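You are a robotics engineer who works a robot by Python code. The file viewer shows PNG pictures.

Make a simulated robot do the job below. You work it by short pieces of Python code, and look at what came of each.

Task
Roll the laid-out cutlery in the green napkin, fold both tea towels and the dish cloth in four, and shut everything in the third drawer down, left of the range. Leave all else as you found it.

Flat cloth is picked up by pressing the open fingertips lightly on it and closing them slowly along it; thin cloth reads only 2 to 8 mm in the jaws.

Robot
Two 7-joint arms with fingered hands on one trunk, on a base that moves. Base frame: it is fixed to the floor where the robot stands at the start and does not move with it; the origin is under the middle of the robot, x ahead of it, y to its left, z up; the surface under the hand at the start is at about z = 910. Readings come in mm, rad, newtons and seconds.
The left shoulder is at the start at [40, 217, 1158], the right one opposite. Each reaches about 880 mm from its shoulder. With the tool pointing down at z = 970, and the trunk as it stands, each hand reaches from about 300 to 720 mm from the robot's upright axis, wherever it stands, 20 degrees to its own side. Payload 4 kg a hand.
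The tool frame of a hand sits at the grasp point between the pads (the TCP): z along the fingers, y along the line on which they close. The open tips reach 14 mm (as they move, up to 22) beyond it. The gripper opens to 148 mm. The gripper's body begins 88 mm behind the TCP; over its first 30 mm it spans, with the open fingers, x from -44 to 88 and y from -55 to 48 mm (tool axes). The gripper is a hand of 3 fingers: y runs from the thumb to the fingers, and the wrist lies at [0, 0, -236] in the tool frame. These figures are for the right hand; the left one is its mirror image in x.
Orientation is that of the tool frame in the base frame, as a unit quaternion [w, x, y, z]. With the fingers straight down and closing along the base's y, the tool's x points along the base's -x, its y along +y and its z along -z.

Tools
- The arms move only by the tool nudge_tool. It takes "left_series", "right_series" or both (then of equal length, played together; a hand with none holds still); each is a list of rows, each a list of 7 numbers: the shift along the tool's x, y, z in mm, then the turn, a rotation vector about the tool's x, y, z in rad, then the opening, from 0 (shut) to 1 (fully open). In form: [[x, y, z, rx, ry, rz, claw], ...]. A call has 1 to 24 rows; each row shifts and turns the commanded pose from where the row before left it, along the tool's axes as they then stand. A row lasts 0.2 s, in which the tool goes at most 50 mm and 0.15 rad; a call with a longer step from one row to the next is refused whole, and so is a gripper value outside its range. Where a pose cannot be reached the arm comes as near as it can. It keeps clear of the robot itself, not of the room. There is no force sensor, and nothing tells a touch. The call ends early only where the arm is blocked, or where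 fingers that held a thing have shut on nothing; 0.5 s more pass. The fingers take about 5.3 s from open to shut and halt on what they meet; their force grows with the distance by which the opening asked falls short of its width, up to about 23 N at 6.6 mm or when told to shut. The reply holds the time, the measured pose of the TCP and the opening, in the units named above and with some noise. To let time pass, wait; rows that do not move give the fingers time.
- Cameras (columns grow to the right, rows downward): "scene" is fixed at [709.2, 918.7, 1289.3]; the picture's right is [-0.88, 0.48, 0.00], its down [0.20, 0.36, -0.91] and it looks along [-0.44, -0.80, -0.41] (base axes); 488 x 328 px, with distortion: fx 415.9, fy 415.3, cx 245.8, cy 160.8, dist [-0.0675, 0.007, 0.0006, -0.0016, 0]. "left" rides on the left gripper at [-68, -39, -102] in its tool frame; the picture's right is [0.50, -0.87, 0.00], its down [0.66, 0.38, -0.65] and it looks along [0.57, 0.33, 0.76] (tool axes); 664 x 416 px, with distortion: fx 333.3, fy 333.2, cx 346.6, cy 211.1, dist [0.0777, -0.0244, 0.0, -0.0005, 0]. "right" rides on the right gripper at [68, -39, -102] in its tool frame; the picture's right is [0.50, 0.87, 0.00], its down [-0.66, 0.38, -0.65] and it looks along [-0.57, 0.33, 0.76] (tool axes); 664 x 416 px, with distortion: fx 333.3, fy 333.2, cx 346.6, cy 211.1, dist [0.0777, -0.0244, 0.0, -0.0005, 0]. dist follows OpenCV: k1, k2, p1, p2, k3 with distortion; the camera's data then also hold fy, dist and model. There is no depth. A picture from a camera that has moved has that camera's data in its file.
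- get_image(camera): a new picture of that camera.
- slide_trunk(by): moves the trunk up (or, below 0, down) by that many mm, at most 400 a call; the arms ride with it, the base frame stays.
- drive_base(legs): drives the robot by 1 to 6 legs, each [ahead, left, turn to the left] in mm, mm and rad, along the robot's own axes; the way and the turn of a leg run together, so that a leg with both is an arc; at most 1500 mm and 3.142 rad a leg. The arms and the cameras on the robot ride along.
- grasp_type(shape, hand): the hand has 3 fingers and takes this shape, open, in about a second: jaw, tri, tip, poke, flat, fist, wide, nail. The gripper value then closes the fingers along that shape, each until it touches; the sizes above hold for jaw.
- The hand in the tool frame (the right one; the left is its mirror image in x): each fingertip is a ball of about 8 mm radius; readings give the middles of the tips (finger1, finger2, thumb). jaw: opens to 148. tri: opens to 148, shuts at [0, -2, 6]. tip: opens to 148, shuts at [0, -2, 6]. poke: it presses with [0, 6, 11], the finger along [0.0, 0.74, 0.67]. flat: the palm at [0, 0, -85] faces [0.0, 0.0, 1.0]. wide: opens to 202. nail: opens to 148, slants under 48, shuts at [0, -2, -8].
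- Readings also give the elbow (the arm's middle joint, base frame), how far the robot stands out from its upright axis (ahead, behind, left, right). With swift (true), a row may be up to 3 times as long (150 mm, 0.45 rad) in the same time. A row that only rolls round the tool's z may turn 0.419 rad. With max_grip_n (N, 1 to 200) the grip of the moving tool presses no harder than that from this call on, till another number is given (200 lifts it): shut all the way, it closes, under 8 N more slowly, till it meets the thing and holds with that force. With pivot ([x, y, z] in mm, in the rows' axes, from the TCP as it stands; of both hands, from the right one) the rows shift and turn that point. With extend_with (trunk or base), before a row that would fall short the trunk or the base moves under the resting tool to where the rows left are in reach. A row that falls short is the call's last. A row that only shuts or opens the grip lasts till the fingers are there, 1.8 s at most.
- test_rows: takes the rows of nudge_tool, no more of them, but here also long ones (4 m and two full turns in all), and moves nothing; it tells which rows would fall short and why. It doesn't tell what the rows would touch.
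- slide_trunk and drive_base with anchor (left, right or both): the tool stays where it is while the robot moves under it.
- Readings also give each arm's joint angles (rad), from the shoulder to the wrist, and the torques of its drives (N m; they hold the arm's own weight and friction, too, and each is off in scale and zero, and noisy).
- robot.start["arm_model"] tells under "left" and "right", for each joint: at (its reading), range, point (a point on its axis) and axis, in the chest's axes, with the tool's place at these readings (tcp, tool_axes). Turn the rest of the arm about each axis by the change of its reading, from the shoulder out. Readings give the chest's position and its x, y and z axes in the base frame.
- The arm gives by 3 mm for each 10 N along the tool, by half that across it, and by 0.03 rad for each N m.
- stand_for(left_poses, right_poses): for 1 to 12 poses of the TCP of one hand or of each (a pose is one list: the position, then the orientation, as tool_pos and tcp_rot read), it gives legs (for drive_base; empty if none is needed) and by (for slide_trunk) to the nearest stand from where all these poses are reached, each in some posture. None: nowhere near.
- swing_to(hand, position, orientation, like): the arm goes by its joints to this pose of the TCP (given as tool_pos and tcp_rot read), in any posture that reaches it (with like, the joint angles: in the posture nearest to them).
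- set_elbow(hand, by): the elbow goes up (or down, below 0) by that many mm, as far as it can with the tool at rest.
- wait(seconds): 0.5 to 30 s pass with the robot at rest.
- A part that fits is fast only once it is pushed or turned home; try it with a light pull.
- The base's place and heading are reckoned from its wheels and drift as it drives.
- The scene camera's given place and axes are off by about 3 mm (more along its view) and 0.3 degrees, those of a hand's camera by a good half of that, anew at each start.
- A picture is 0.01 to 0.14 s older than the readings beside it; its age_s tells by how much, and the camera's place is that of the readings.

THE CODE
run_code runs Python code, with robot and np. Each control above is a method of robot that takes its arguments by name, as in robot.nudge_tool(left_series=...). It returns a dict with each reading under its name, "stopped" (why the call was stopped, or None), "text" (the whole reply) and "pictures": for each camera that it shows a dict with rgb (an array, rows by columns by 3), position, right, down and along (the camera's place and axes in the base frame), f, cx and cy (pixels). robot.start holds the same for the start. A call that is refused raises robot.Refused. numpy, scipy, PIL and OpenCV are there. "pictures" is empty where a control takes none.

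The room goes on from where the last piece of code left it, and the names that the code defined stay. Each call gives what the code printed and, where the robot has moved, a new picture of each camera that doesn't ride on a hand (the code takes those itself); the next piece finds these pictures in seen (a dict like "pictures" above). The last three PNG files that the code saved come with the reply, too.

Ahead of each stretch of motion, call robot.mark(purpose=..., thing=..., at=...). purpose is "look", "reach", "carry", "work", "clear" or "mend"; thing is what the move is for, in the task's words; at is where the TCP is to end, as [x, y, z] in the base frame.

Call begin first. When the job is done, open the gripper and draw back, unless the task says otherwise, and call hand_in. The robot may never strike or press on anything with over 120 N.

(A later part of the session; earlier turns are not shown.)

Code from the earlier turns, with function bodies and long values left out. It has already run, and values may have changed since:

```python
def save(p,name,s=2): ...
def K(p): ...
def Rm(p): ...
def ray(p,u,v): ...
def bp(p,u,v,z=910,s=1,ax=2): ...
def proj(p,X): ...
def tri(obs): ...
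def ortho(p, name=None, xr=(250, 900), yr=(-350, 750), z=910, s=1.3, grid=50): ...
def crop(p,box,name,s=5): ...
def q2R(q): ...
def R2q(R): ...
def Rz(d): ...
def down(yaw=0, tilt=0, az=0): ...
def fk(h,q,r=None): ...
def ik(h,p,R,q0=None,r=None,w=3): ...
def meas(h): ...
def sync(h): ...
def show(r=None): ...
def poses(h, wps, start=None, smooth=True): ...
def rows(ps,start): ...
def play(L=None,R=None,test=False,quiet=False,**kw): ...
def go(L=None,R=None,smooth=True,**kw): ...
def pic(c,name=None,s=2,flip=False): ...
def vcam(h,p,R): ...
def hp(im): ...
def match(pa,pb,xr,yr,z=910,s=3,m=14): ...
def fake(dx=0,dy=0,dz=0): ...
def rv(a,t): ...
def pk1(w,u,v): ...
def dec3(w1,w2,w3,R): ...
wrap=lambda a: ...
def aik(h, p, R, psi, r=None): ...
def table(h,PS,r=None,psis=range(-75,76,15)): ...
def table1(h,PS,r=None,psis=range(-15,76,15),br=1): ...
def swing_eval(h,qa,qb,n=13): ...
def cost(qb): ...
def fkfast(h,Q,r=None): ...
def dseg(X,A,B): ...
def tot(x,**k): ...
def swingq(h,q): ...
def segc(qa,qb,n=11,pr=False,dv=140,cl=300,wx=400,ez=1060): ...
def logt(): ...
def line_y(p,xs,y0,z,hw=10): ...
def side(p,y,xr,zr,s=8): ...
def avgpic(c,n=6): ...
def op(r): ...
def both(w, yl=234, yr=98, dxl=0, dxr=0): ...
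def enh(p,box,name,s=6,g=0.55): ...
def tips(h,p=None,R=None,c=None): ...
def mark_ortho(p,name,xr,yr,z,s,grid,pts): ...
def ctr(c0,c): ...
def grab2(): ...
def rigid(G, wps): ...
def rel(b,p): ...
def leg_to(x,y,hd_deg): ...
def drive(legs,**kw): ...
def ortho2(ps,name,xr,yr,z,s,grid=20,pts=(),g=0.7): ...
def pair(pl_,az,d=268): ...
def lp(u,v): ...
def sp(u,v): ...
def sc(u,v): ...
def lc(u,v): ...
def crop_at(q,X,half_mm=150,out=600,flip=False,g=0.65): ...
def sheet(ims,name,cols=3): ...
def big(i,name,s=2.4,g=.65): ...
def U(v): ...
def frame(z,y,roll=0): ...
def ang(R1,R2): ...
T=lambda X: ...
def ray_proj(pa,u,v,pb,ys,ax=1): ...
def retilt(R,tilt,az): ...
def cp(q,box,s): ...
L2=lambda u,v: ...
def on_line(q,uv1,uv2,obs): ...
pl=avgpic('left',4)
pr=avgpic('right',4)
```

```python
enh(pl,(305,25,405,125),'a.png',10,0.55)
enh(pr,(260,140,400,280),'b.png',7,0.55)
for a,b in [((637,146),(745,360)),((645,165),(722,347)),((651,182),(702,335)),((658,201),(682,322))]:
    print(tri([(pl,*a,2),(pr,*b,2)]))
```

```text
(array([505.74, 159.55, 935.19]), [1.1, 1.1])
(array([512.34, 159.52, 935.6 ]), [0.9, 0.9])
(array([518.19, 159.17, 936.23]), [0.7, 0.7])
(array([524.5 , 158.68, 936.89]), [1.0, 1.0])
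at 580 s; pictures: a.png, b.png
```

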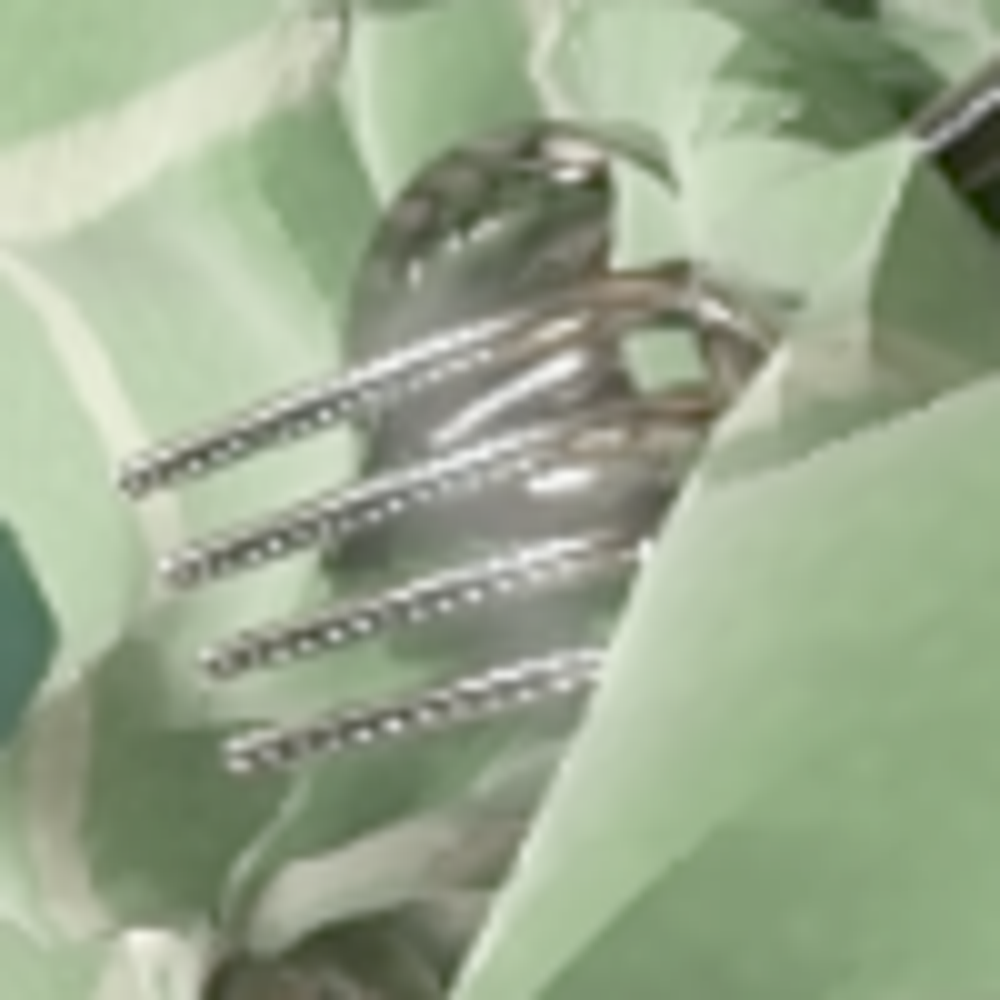

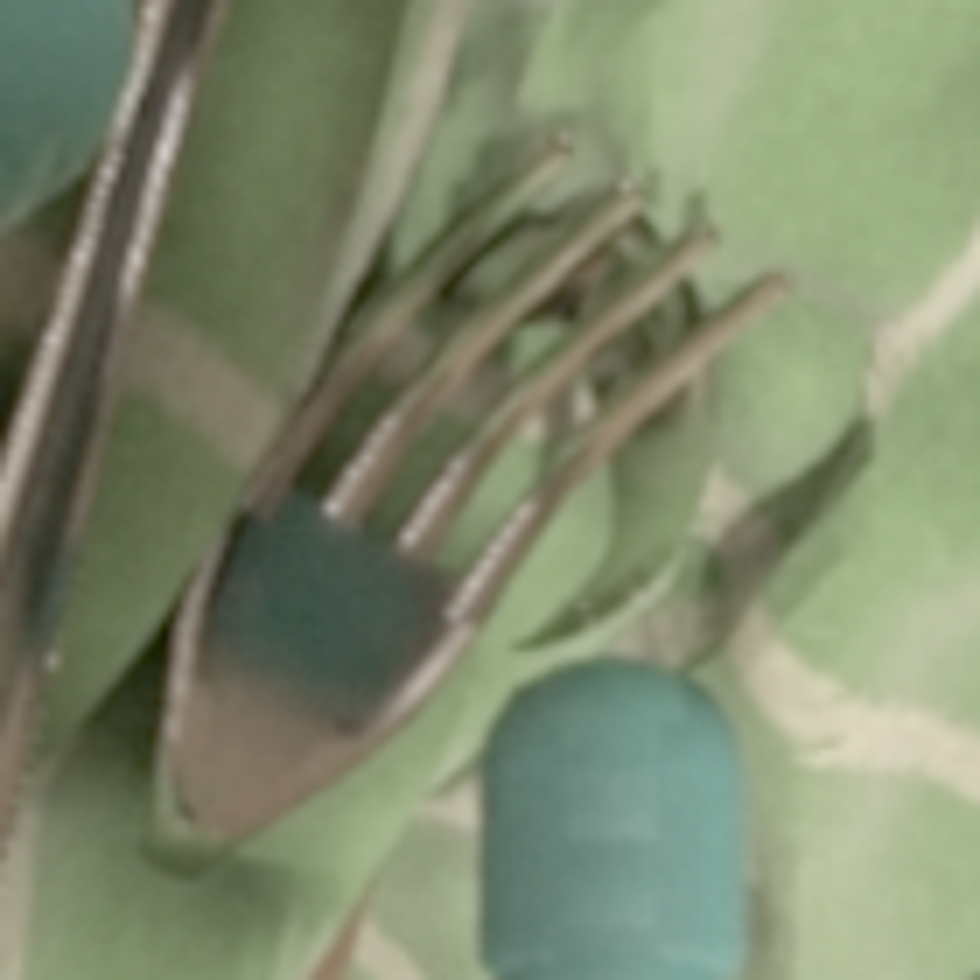

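```python
a=cp(pl,(305,25),10); b=cp(pr,(260,140),7)
print('root -x',tri([a(690,285),b(465,625)]))
print('slot1 end',tri([a(700,360),b(430,575)]))
print('teaspoon tip',tri([a(345,380),b(670,265)]))
print('teaspoon -x rim',tri([a(540,125),b(690,545)]))
print('neck ray', [bp(pr,260+190/7,140+840/7,z).round(0) for z in (940,950,960,970)])
print('left cam',pl['position'],'right cam',pr['position'])
print(tips('right',U([515,180,938]) if False else np.array([515,180,938.]),down(90,10,0),0.2))
print('spoon handle', [bp(pr,540,400,z,2).round(0) for z in (930,940,950,960)])
```

```text
root -x (array([507.06, 209.5 , 927.02]), [0.3, 0.3])
slot1 end (array([511.61, 207.04, 926.23]), [0.1, 0.1])
teaspoon tip (array([508.78, 169.85, 923.22]), [1.4, 1.4])
teaspoon -x rim (array([495.99, 194.46, 921.15]), [2.3, 2.3])
neck ray [array([517., 236., 940.]), array([519., 225., 950.]), array([521., 214., 960.]), array([522., 203., 970.])]
left cam [ 476.   368.7 1057.2] right cam [ 540.9   79.8 1082.6]
[[504.82 160.26 930.11]
 [504.82 199.74 930.11]
 [538.5  180.   936.05]]
spoon handle [array([545., 208., 930.]), array([544., 200., 940.]), array([544., 191., 950.]), array([544., 183., 960.])]
at 580 s; pictures: none, as the robot has not moved
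```

```python
r=go(R=[([513.5,183,960],down(90,3,0),0.0,8),([513.5,186,946],down(90,0,0),0.0,3),([513.5,186,941],None,0.0,2)],max_grip_n=9)
pl=avgpic('left',4); pr=avgpic('right',4); save(pl,'l.png',2); save(pr,'r.png',2)
```

```text
L [ 531.9  263.4 1007.6] err [-0.1  1.4 -0.4] [0.2 0.1 0.1] w 13.0 q [ 1.76  0.65 -1.85  1.5  -0.95  1.18  1.76] elb [345.0, 614.0, 1207.0]
R [513.5 185.6 940.9] err [ 0.  -0.4 -0.1] [-0.1 -0.1  0. ] w 0.0 q [ 1.81  0.21 -1.87  1.54 -1.8   1.59  0.8 ] elb [398.0, -66.1, 1237.0]
t 582.8 stopped None base [3.4, 197.2, 0.006] chest [8.3, 198.5, 1157.7]
at 583 s; pictures: scene, l.png, r.png
```

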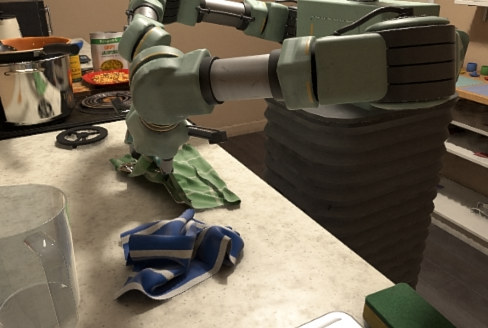

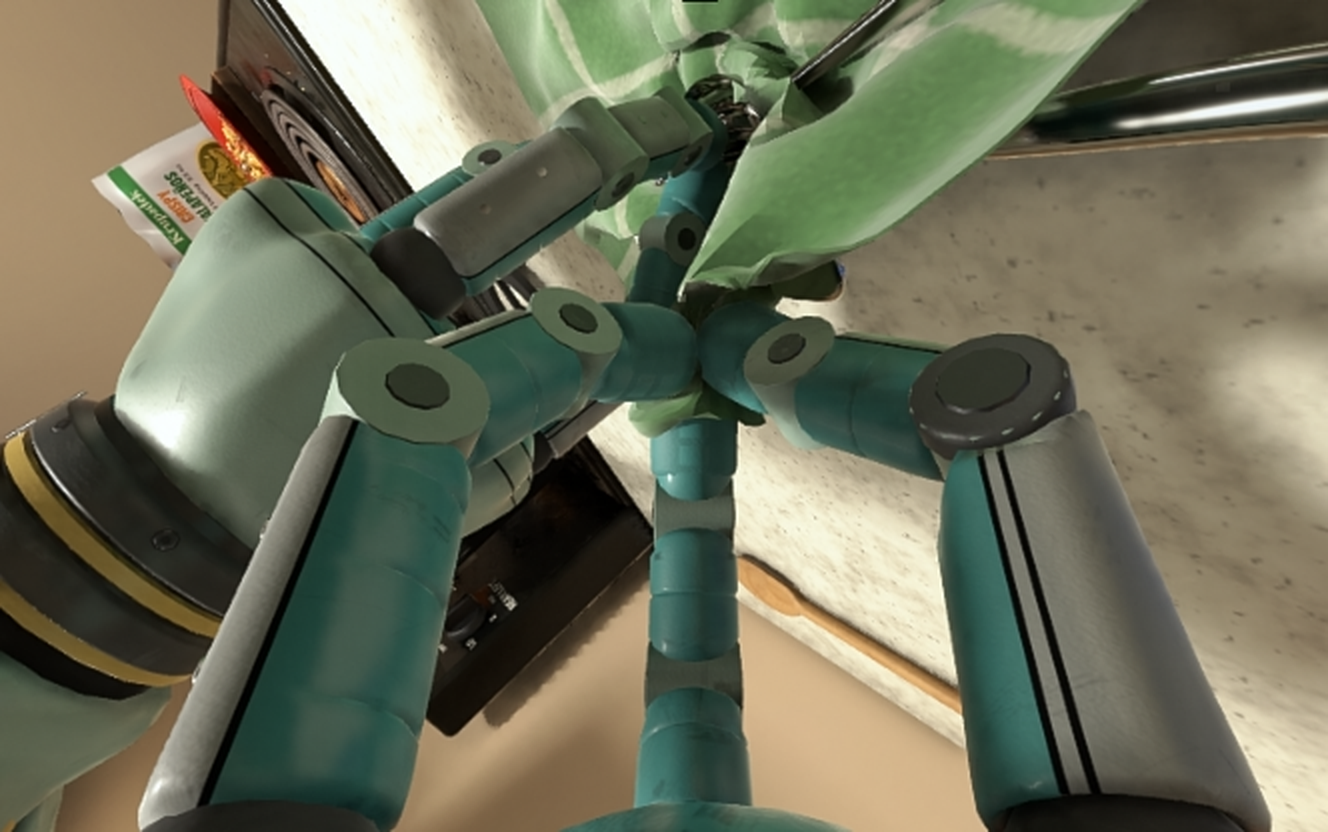

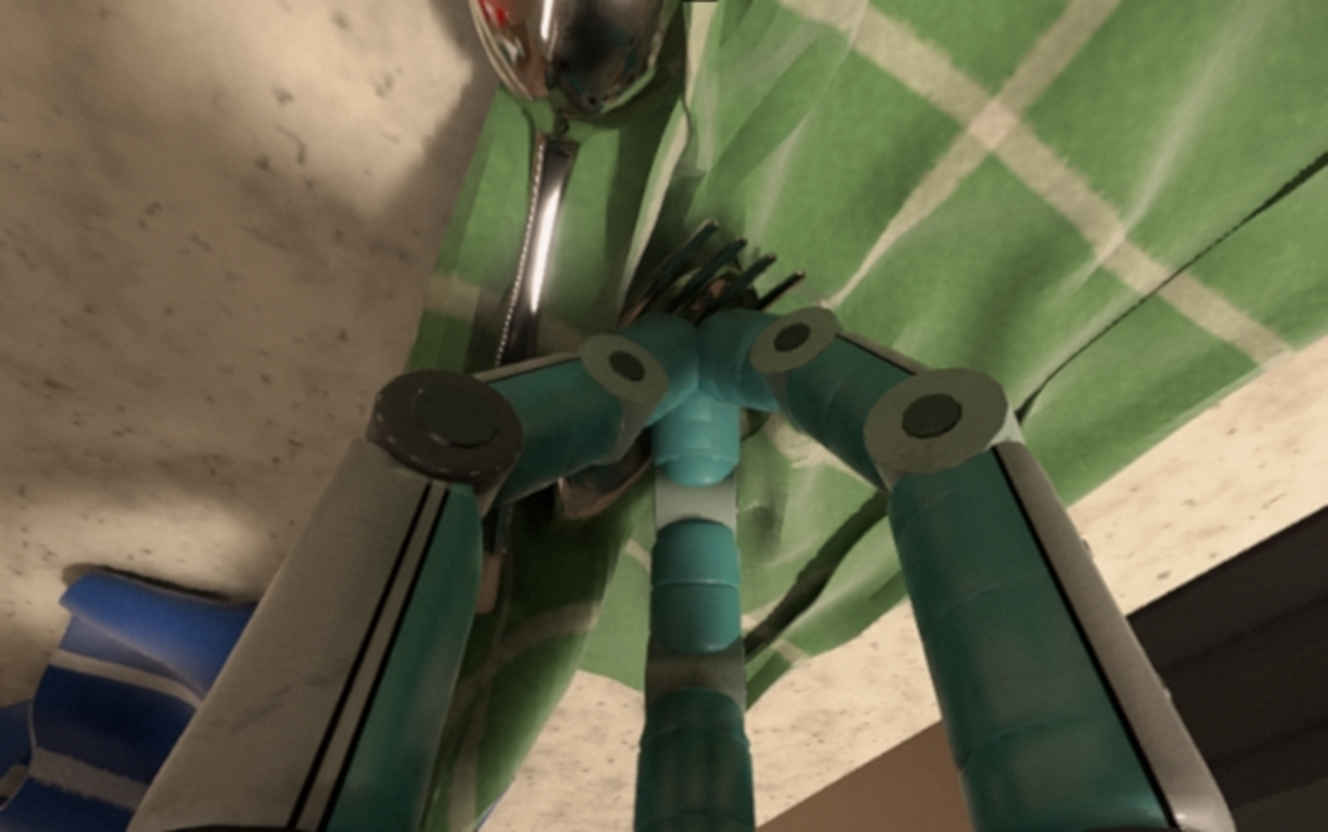

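```python
r=go(R=[([513.5,185,937.5],None,0.0,2),([514,158,935],None,0.0,6)])
pl=avgpic('left',3); pr=avgpic('right',3); save(pl,'l.png',2); save(pr,'r.png',2)
```

```text
L [ 531.8  263.1 1007.7] err [-0.2  1.1 -0.3] [0.2 0.1 0.1] w 13.0 q [ 1.76  0.65 -1.85  1.5  -0.95  1.18  1.76] elb [345.0, 613.0, 1207.0]
R [513.5 158.  935. ] err [-0.5  0.  -0. ] [-0.1 -0.2  0. ] w 0.0 q [ 1.81  0.28 -1.89  1.59 -1.81  1.58  0.79] elb [394.0, -91.0, 1235.0]
t 585.3 stopped None base [3.4, 197.2, 0.006] chest [8.1, 198.3, 1157.7]
at 586 s; pictures: scene, l.png, r.png
```

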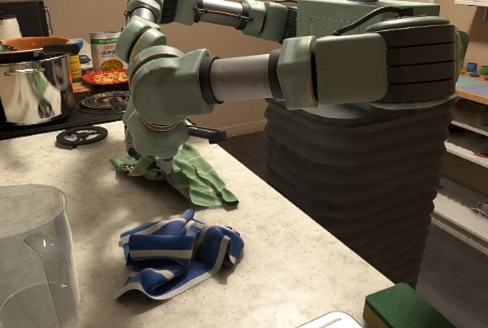

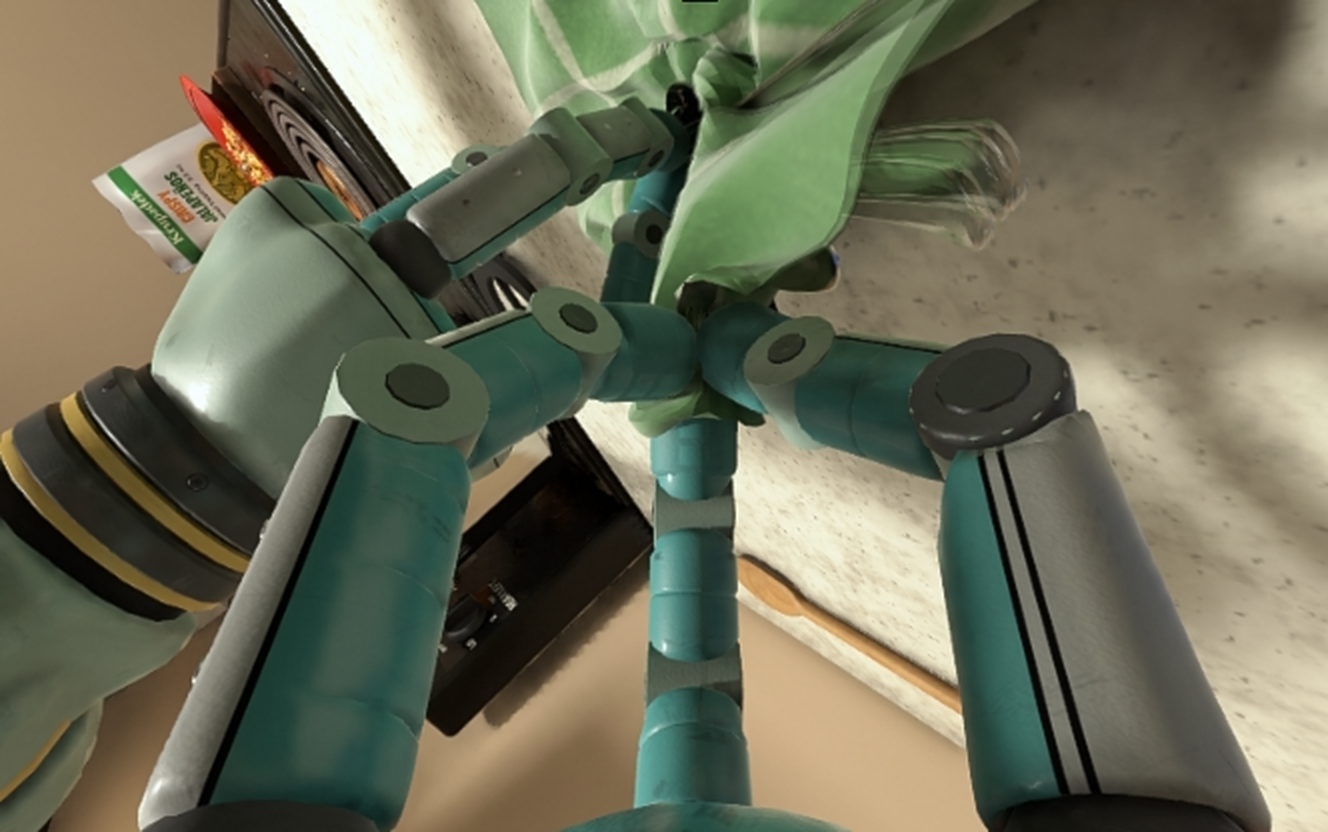

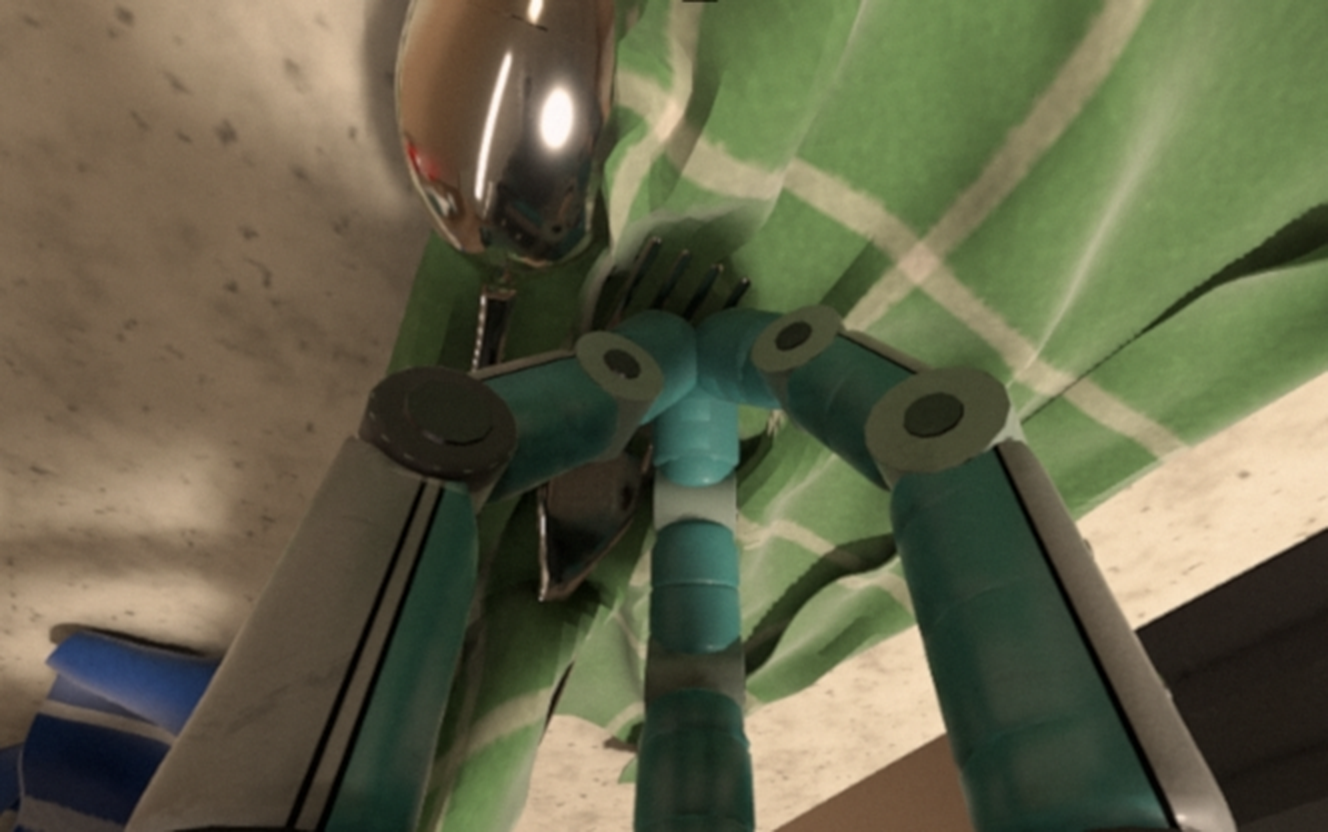

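```python
r=go(R=[([514,128,932.5],None,0.0,7)])
pl=pic('left','l.png'); pr=pic('right','r.png')
```

```text
L [ 532.   262.9 1007.6] err [ 0.   0.9 -0.4] [0.2 0.1 0.1] w 13.0 q [ 1.76  0.65 -1.85  1.5  -0.95  1.18  1.76] elb [345.0, 613.0, 1207.0]
R [513.9 127.2 932.2] err [-0.1 -0.8 -0.3] [-0.1 -0.2  0. ] w 0.0 q [ 1.82  0.35 -1.9   1.64 -1.82  1.57  0.76] elb [388.0, -118.0, 1235.0]
t 588.0 stopped None base [3.4, 197.2, 0.006] chest [8.2, 198.0, 1157.7]
at 589 s; pictures: scene, l.png, r.png
```

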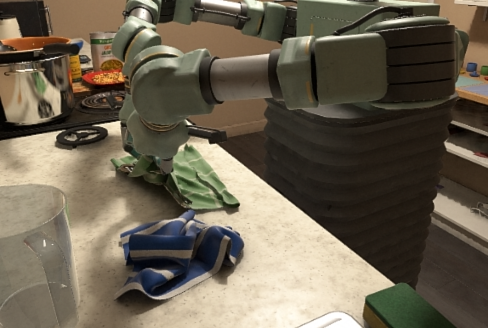

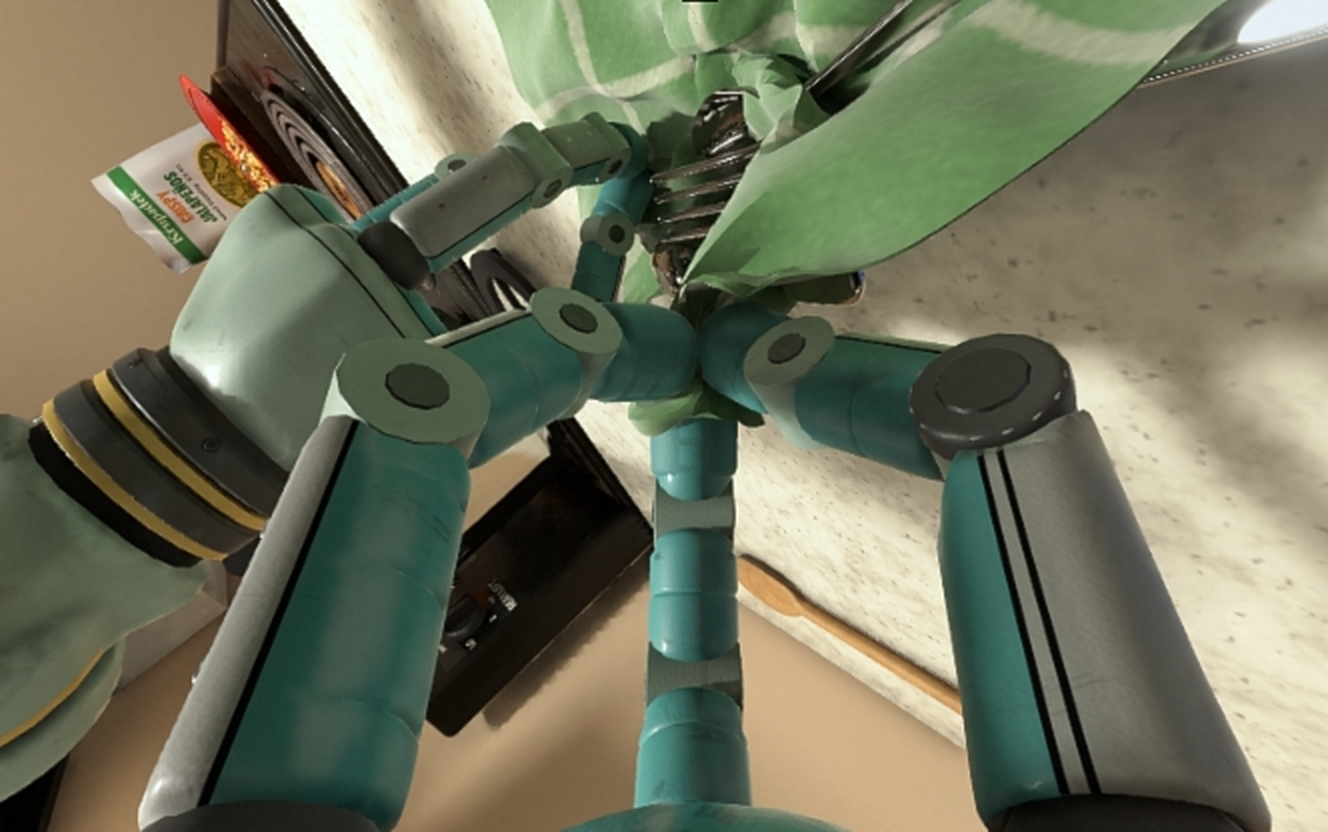

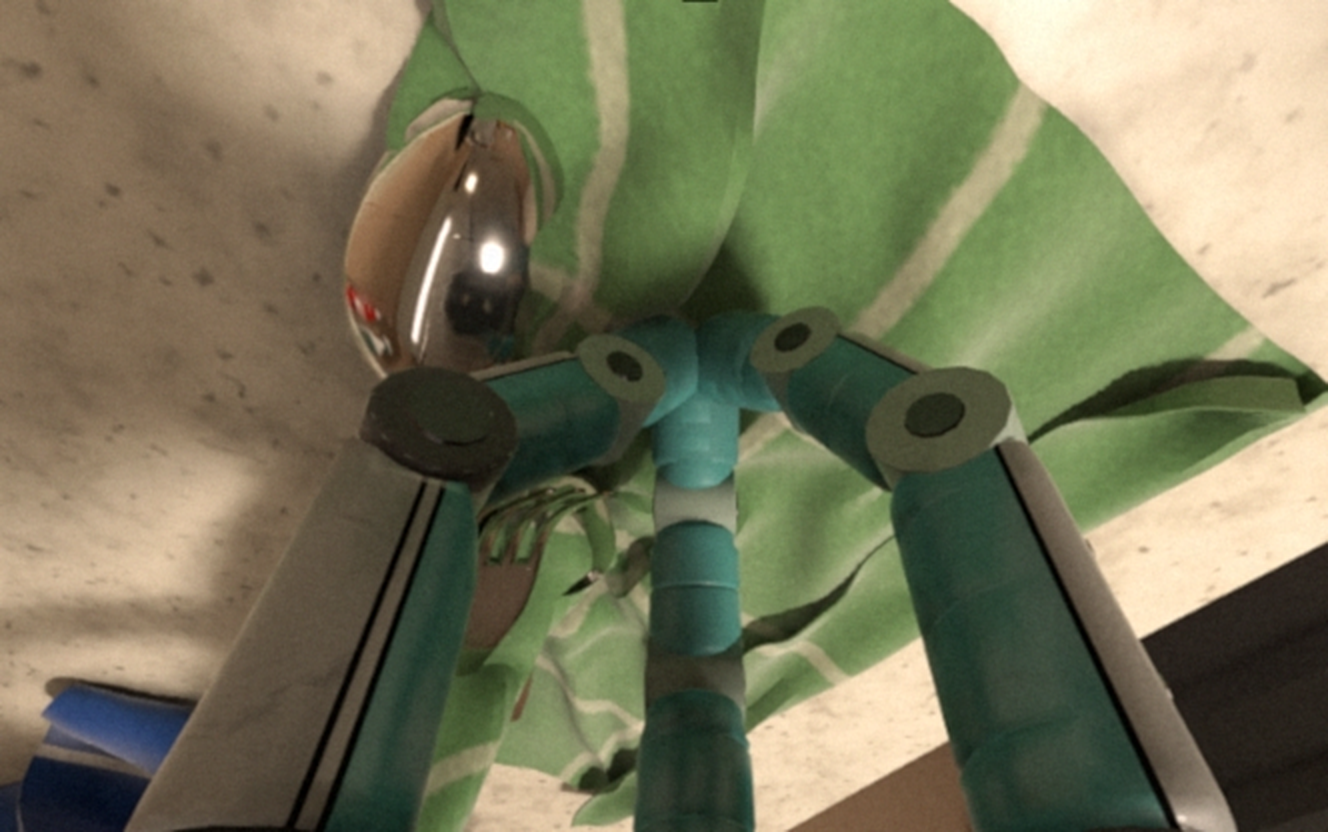

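```python
robot.mark(purpose='reach',thing='green napkin, inner corner at the heads end',at=[575,45,926])
r=go(R=[([516,124,960],None,0.05,1),([560,62,985],down(90,5,0),0.42,5)])
pl=pic('left','l.png'); pr=avgpic('right',4); save(pr,'r.png',2); p=avgpic('scene',6); enh(p,(90,125,260,225),'s.png',8,0.7)
```

```text
L [ 531.9  262.9 1007.6] err [-0.1  0.9 -0.4] [0.2 0.1 0.1] w 13.0 q [ 1.76  0.65 -1.85  1.5  -0.95  1.18  1.76] elb [345.0, 614.0, 1207.0]
R [559.8  60.6 984.9] err [-0.2 -1.4 -0.1] [-0.1  0.1 -0. ] w 61.9 q [ 1.92  0.47 -1.92  1.57 -1.81  1.6   0.56] elb [365.0, -159.0, 1264.0]
t 590.8 stopped None base [3.4, 197.2, 0.006] chest [8.2, 198.0, 1157.7]
at 591 s; pictures: scene, l.png, r.png, s.png
```

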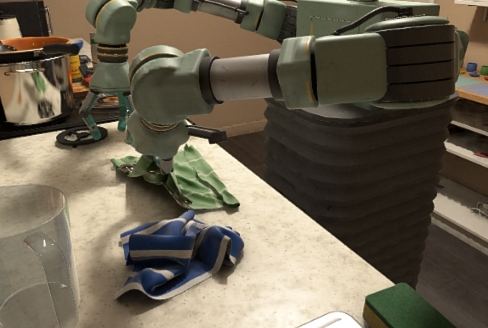

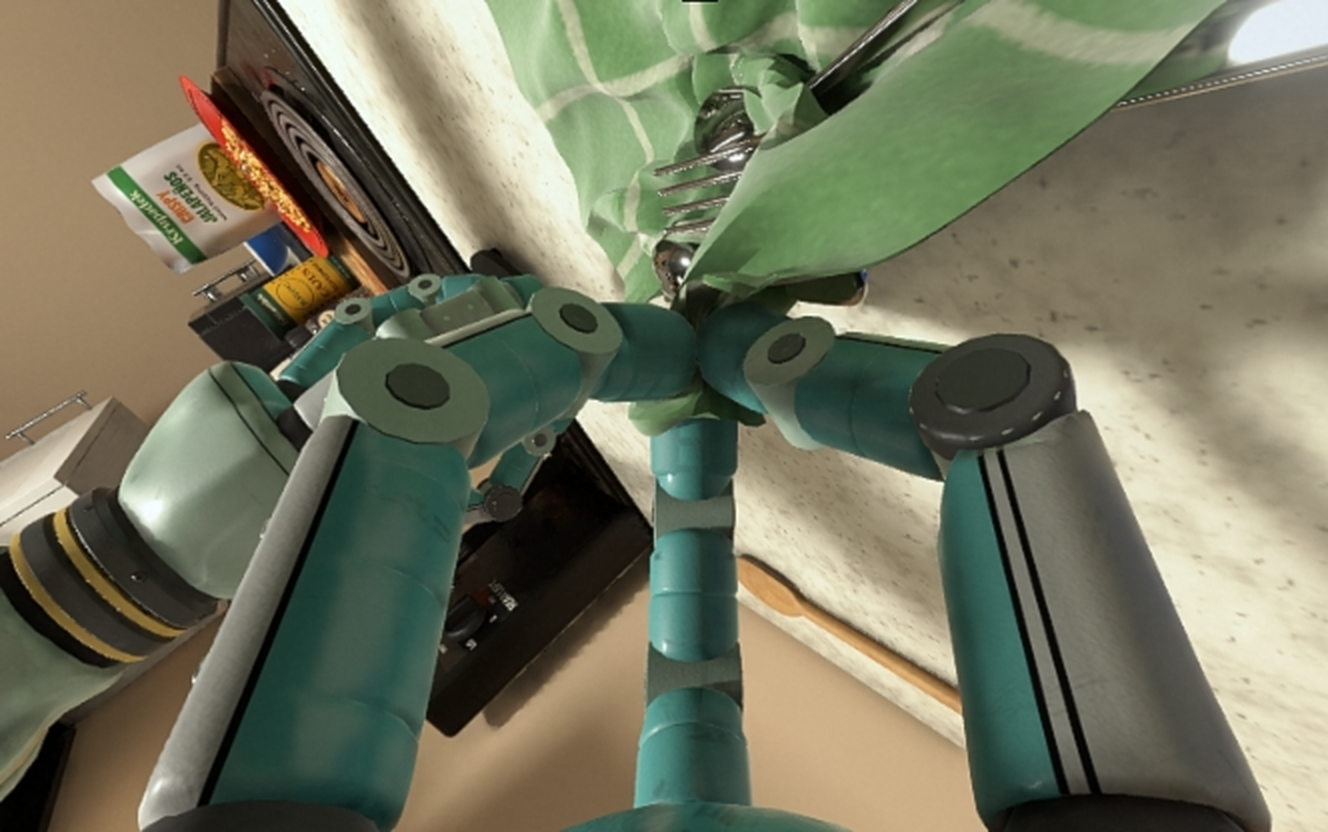

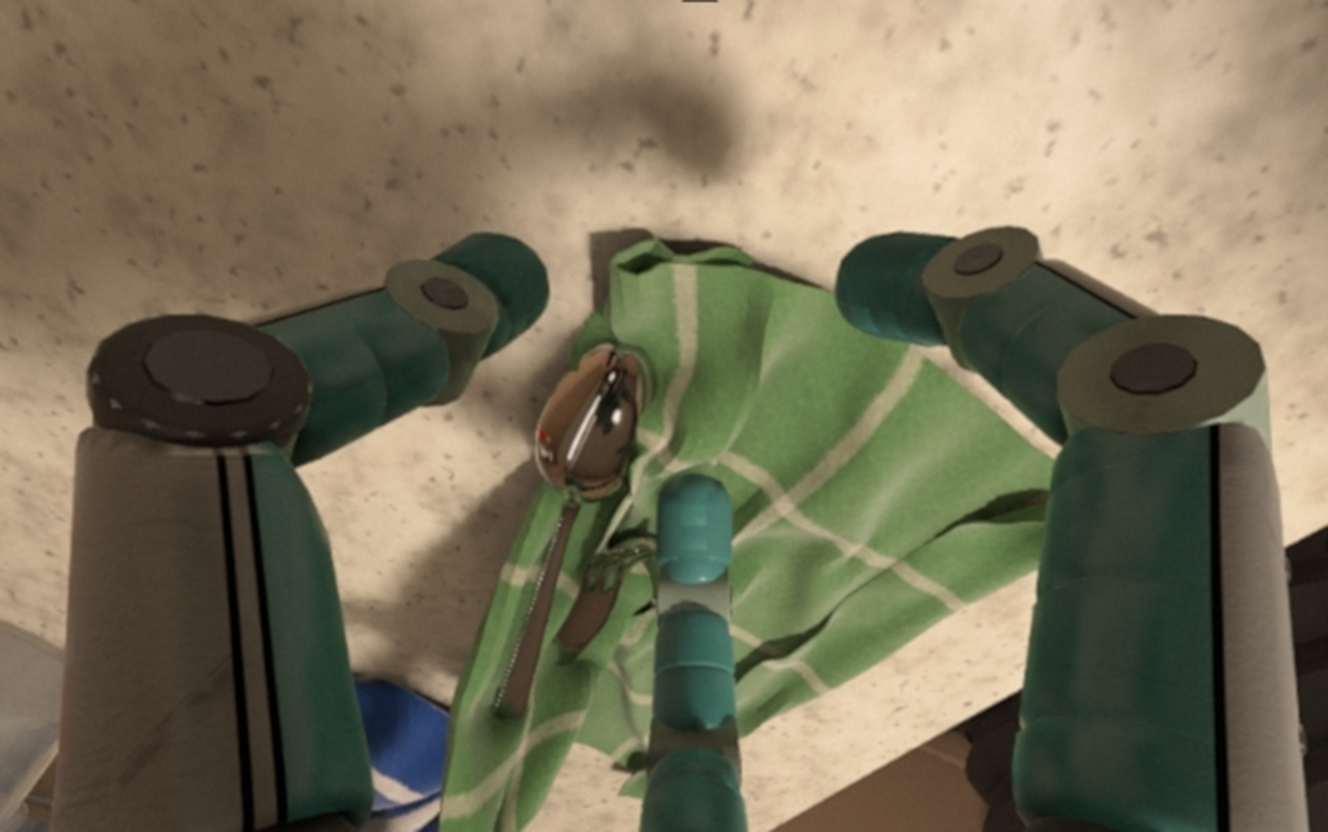

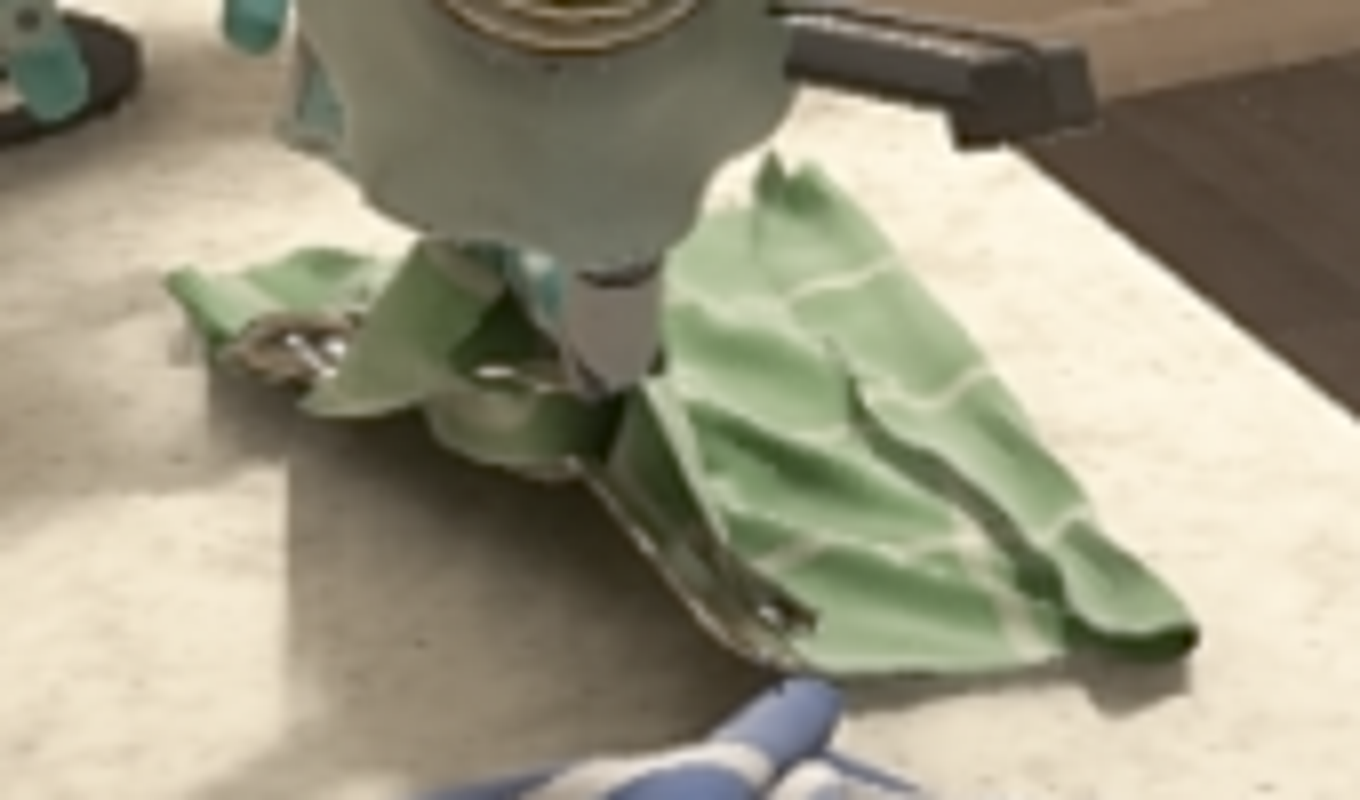

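```python
s=cp(p,(90,125),8)
print('corner',tri([(pr,612,262,2),s(168,278)]))
print('hump',tri([(pr,750,265,2),s(320,250)]))
for uv in [(612,262),(655,238),(750,262),(920,348),(612,345),(575,495)]:
    print(uv,[bp(pr,*uv,z,2).round(0)[:2] for z in (915,925,935)])
print('tail L',tri([(pr,620,795,2),s(1190,640)]))
print('tail R',[bp(p,90+790/8,125+165/8,z).round(0) for z in (915,925)])
print('edge',[bp(p,90+800/8,125+665/8,z).round(0) for z in (915,925,950,975)])
ortho2([pr],'o.png',(340,640),(-30,330),920,3,grid=20)
```

```text
corner (array([576.59,  76.7 , 927.6 ]), [4.0, 4.0])
hump (array([537.81,  62.56, 919.02]), [9.3, 9.3])
(612, 262) [array([580.,  82.]), array([580.,  77.]), array([581.,  72.])]
(655, 238) [array([573.,  70.]), array([574.,  65.]), array([575.,  61.])]
(750, 262) [array([547.,  62.]), array([549.,  58.]), array([552.,  54.])]
(920, 348) [array([489.,  58.]), array([495.,  54.]), array([501.,  51.])]
(612, 345) [array([568., 107.]), array([569., 101.]), array([570.,  94.])]
(575, 495) [array([551., 174.]), array([553., 164.]), array([555., 153.])]
tail L (array([427.02, 374.2 , 923.57]), [5.9, 5.9])
tail R [array([387.,  57., 915.]), array([395.,  80., 925.])]
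edge [array([492., 326., 915.]), array([498., 341., 925.]), array([512., 381., 950.]), array([527., 421., 975.])]
at 591 s; pictures: o.png
```

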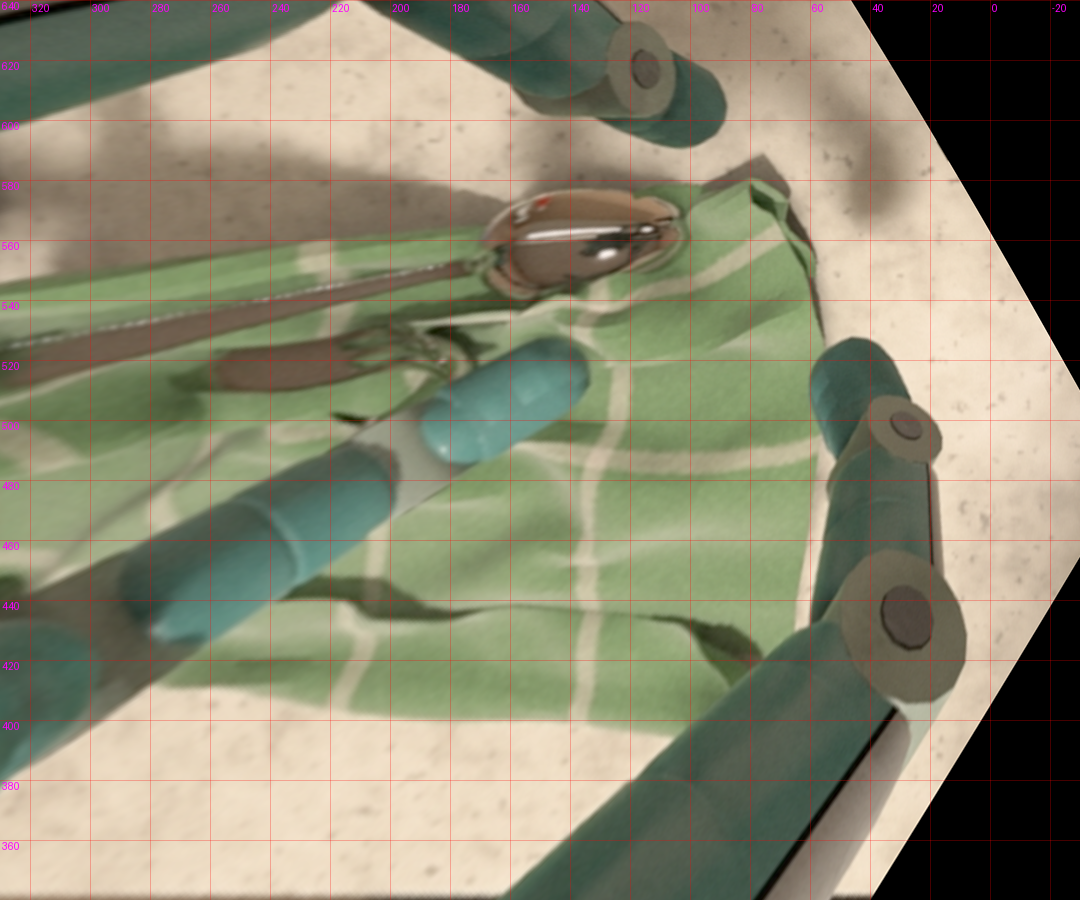

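```python
def ray(q,u,v,s=1):
    X=bp(q,u,v,q['position'][2]-100,s); d=X-np.array(q['position']); return d/np.linalg.norm(d)
n=np.cross(ray(pl,1120,105,2),ray(pl,1328,60,2))
for uv in [(790,665),(720,630),(650,545),(580,460)]:
    d=ray(p,90+uv[0]/8,125+uv[1]/8); o=np.array(p['position'])
    t=(np.array(pl['position'])-o)@n/(d@n); print(uv,(o+t*d).round(0))
print([bp(p,90+1190/8,125+645/8,z).round(0) for z in (915,925)], [bp(p,90+1060/8,125+655/8,z).round(0) for z in (915,925)])
for c in (0.24,0.1): print(tips('right',np.array([564,70,924.]),down(90,0,0),c))
```

```text
Traceback (most recent call last):
  File "code2", line 11, in bp
    d=ray(p,u,v); o=np.array(p['position'],float); return o+d*(z-o[ax])/d[ax]
  File "code215", line 2, in ray
    X=bp(q,u,v,q['position'][2]-100,s); d=X-np.array(q['position']); return d/np.linalg.norm(d)
  File "code2", line 11, in bp
    d=ray(p,u,v); o=np.array(p['position'],float); return o+d*(z-o[ax])/d[ax]
  File "code215", line 2, in ray
    X=bp(q,u,v,q['position'][2]-100,s); d=X-np.array(q['position']); return d/np.linalg.norm(d)
RecursionError: maximum recursion depth exceeded
at 591 s; pictures: none, as the robot has not moved
```

```python
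import cv2
def ray(p,u,v):
    K=np.array([[p['f'],0,p['cx']],[0,p.get('fy',p['f']),p['cy']],[0,0,1.]])
    x,y=cv2.undistortPointsIter(np.array([[[u,v]]],float),K,np.array(p.get('dist',[0,0,0,0,0]),float),None,None,(3,50,1e-9))[0,0] if hasattr(cv2,'undistortPointsIter') else cv2.undistortPoints(np.array([[[u,v]]],float),K,np.array(p.get('dist',[0,0,0,0,0]),float))[0,0]
    d=np.array(p['right'])*x+np.array(p['down'])*y+np.array(p['along']); return d/np.linalg.norm(d)
print(bp(pr,612,262,925,2),'was 580,77', bp(p,90+790/8,125+165/8,915),'was 387,57')
nn=np.cross(ray(pl,560,52.5),ray(pl,664,30))
for uv in [(790,665),(720,630),(650,545),(580,460)]:
    d=ray(p,90+uv[0]/8,125+uv[1]/8); o=np.array(p['position'])
    t=(np.array(pl['position'])-o)@nn/(d@nn); print(uv,(o+t*d).round(0))
print([bp(p,90+1190/8,125+645/8,z).round(0) for z in (915,925)], [bp(p,90+1060/8,125+655/8,z).round(0) for z in (915,925)])
for c in (0.24,0.1): print(tips('right',np.array([564,70,924.]),down(90,0,0),c))
```

```text
[580.43  77.35 925.  ] was 580,77 [386.73  56.67 915.  ] was 387,57
(790, 665) [515. 383. 952.]
(720, 630) [519. 352. 945.]
(650, 545) [519. 312. 945.]
(580, 460) [520. 268. 946.]
[array([414., 359., 915.]), array([422., 374., 925.])] [array([441., 349., 915.]), array([448., 364., 925.])]
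[[551.12  47.69 918.  ]
 [551.12  92.31 918.  ]
 [589.76  70.   918.  ]]
[[556.3   56.66 918.  ]
 [556.3   83.34 918.  ]
 [579.4   70.   918.  ]]
at 591 s; pictures: none, as the robot has not moved
```

```python
r=go(R=[([564,69,945],down(90,0,0),0.25,5),([564,69,924],None,0.24,3),([565,69,924],None,0.06,4),(None,None,0.0,1)],max_grip_n=18)
pr=pic('right','r.png')
```

```text
L [ 532.   262.9 1007.6] err [ 0.   0.9 -0.4] [0.2 0.1 0.1] w 13.0 q [ 1.76  0.65 -1.85  1.5  -0.95  1.17  1.76] elb [345.0, 614.0, 1207.0]
R [564.4  68.5 923.5] err [-0.6 -0.5 -0.5] [0.  0.2 0. ] w 16.3 q [ 1.79  0.42 -1.94  1.46 -1.8   1.57  0.51] elb [383.0, -140.0, 1224.0]
t 594.5 stopped None base [3.4, 197.2, 0.006] chest [8.4, 197.9, 1157.7]
at 595 s; pictures: scene, r.png
```

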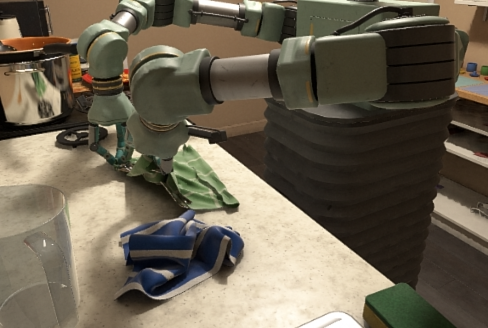

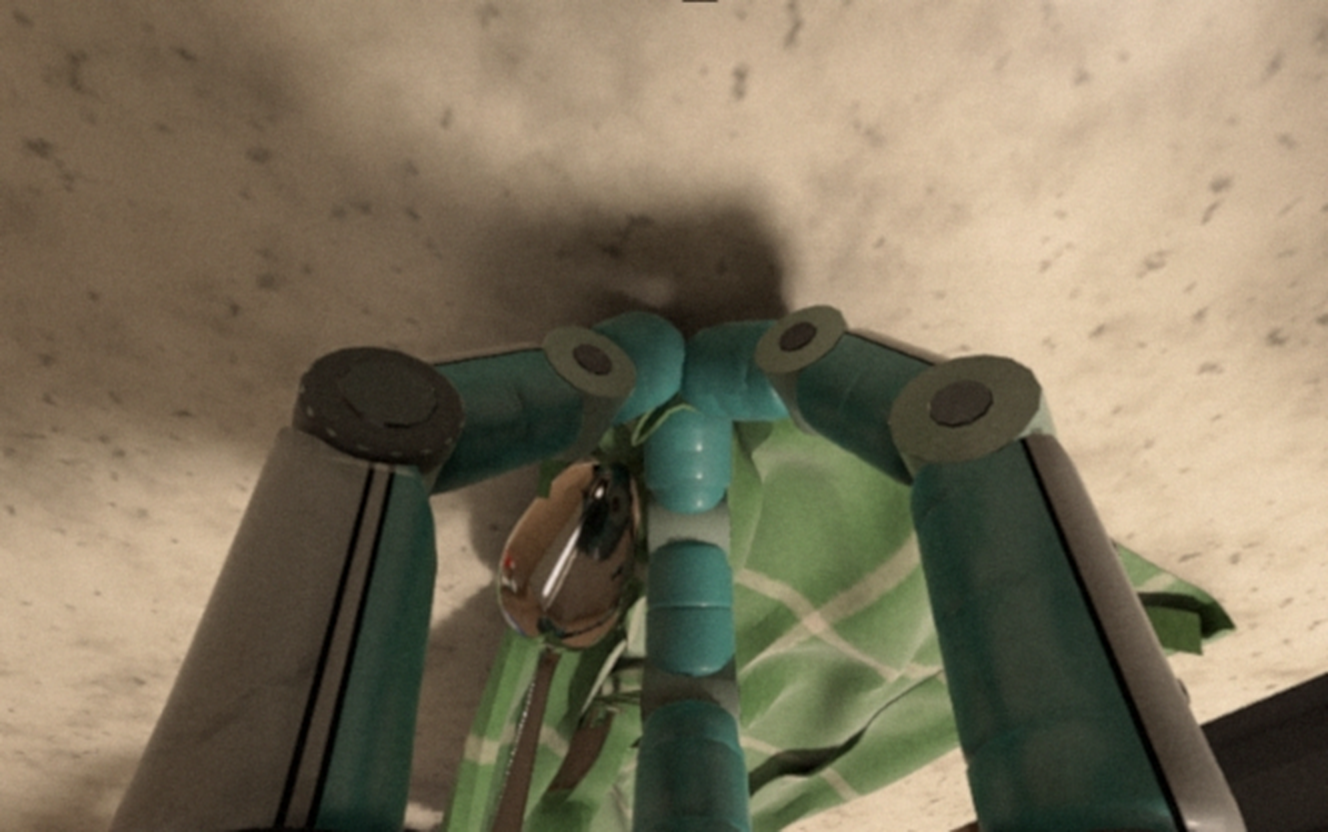

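```python
robot.mark(purpose='work',thing='roll the cutlery in the green napkin: first turn',at=[488,48,952])
L=[([522,280,1012],down(180,42,-92),0,3),([490,300,1003],down(180,32,-70),0,3),([455,312,972],down(180,24,-40),0,4)]
R=[([558,62,962],down(90,10,0),0,3),([525,53,976],down(90,22,0),0,3),([488,48,952],down(90,32,0),0,4)]
r=go(L=L,R=R,test=True); print('every row' in r['text'] or r['text'])
r=go(L=L,R=R)
pl=pic('left','l.png'); pr=pic('right','r.png'); p=avgpic('scene',5); enh(p,(90,115,260,225),'s.png',8,0.7)
```

```text
left rows 10 max step 14.6 0.099
right rows 10 max step 15.9 0.07
every row is in reach
left fingertips at the last pose, as now bent (base frame): [[449.0, 309.0, 969.0], [463.0, 309.0, 973.0], [457.0, 321.0, 966.0]]
right fingertips at the last pose, as now bent (base frame): [[486.0, 42.0, 949.0], [486.0, 55.0, 948.0], [498.0, 47.0, 954.0]]
True
L [454.8 310.9 972.8] err [-0.2 -1.1  0.8] [-0.2 -0.4  0. ] w 10.8 q [ 2.09  0.68 -2.13  2.26 -2.03  1.02  2.93] elb [310.0, 623.0, 1295.0]
R [487.1  49.1 952.4] err [-0.9  1.1  0.4] [ 0.4 -0.1  0.5] w 13.9 q [ 1.93  0.64 -2.04  2.33 -2.56  1.51  1.37] elb [339.0, -214.0, 1254.0]
t 597.3 stopped None base [3.4, 197.2, 0.006] chest [7.3, 197.4, 1158.6]
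at 597 s; pictures: scene, l.png, r.png, s.png
```

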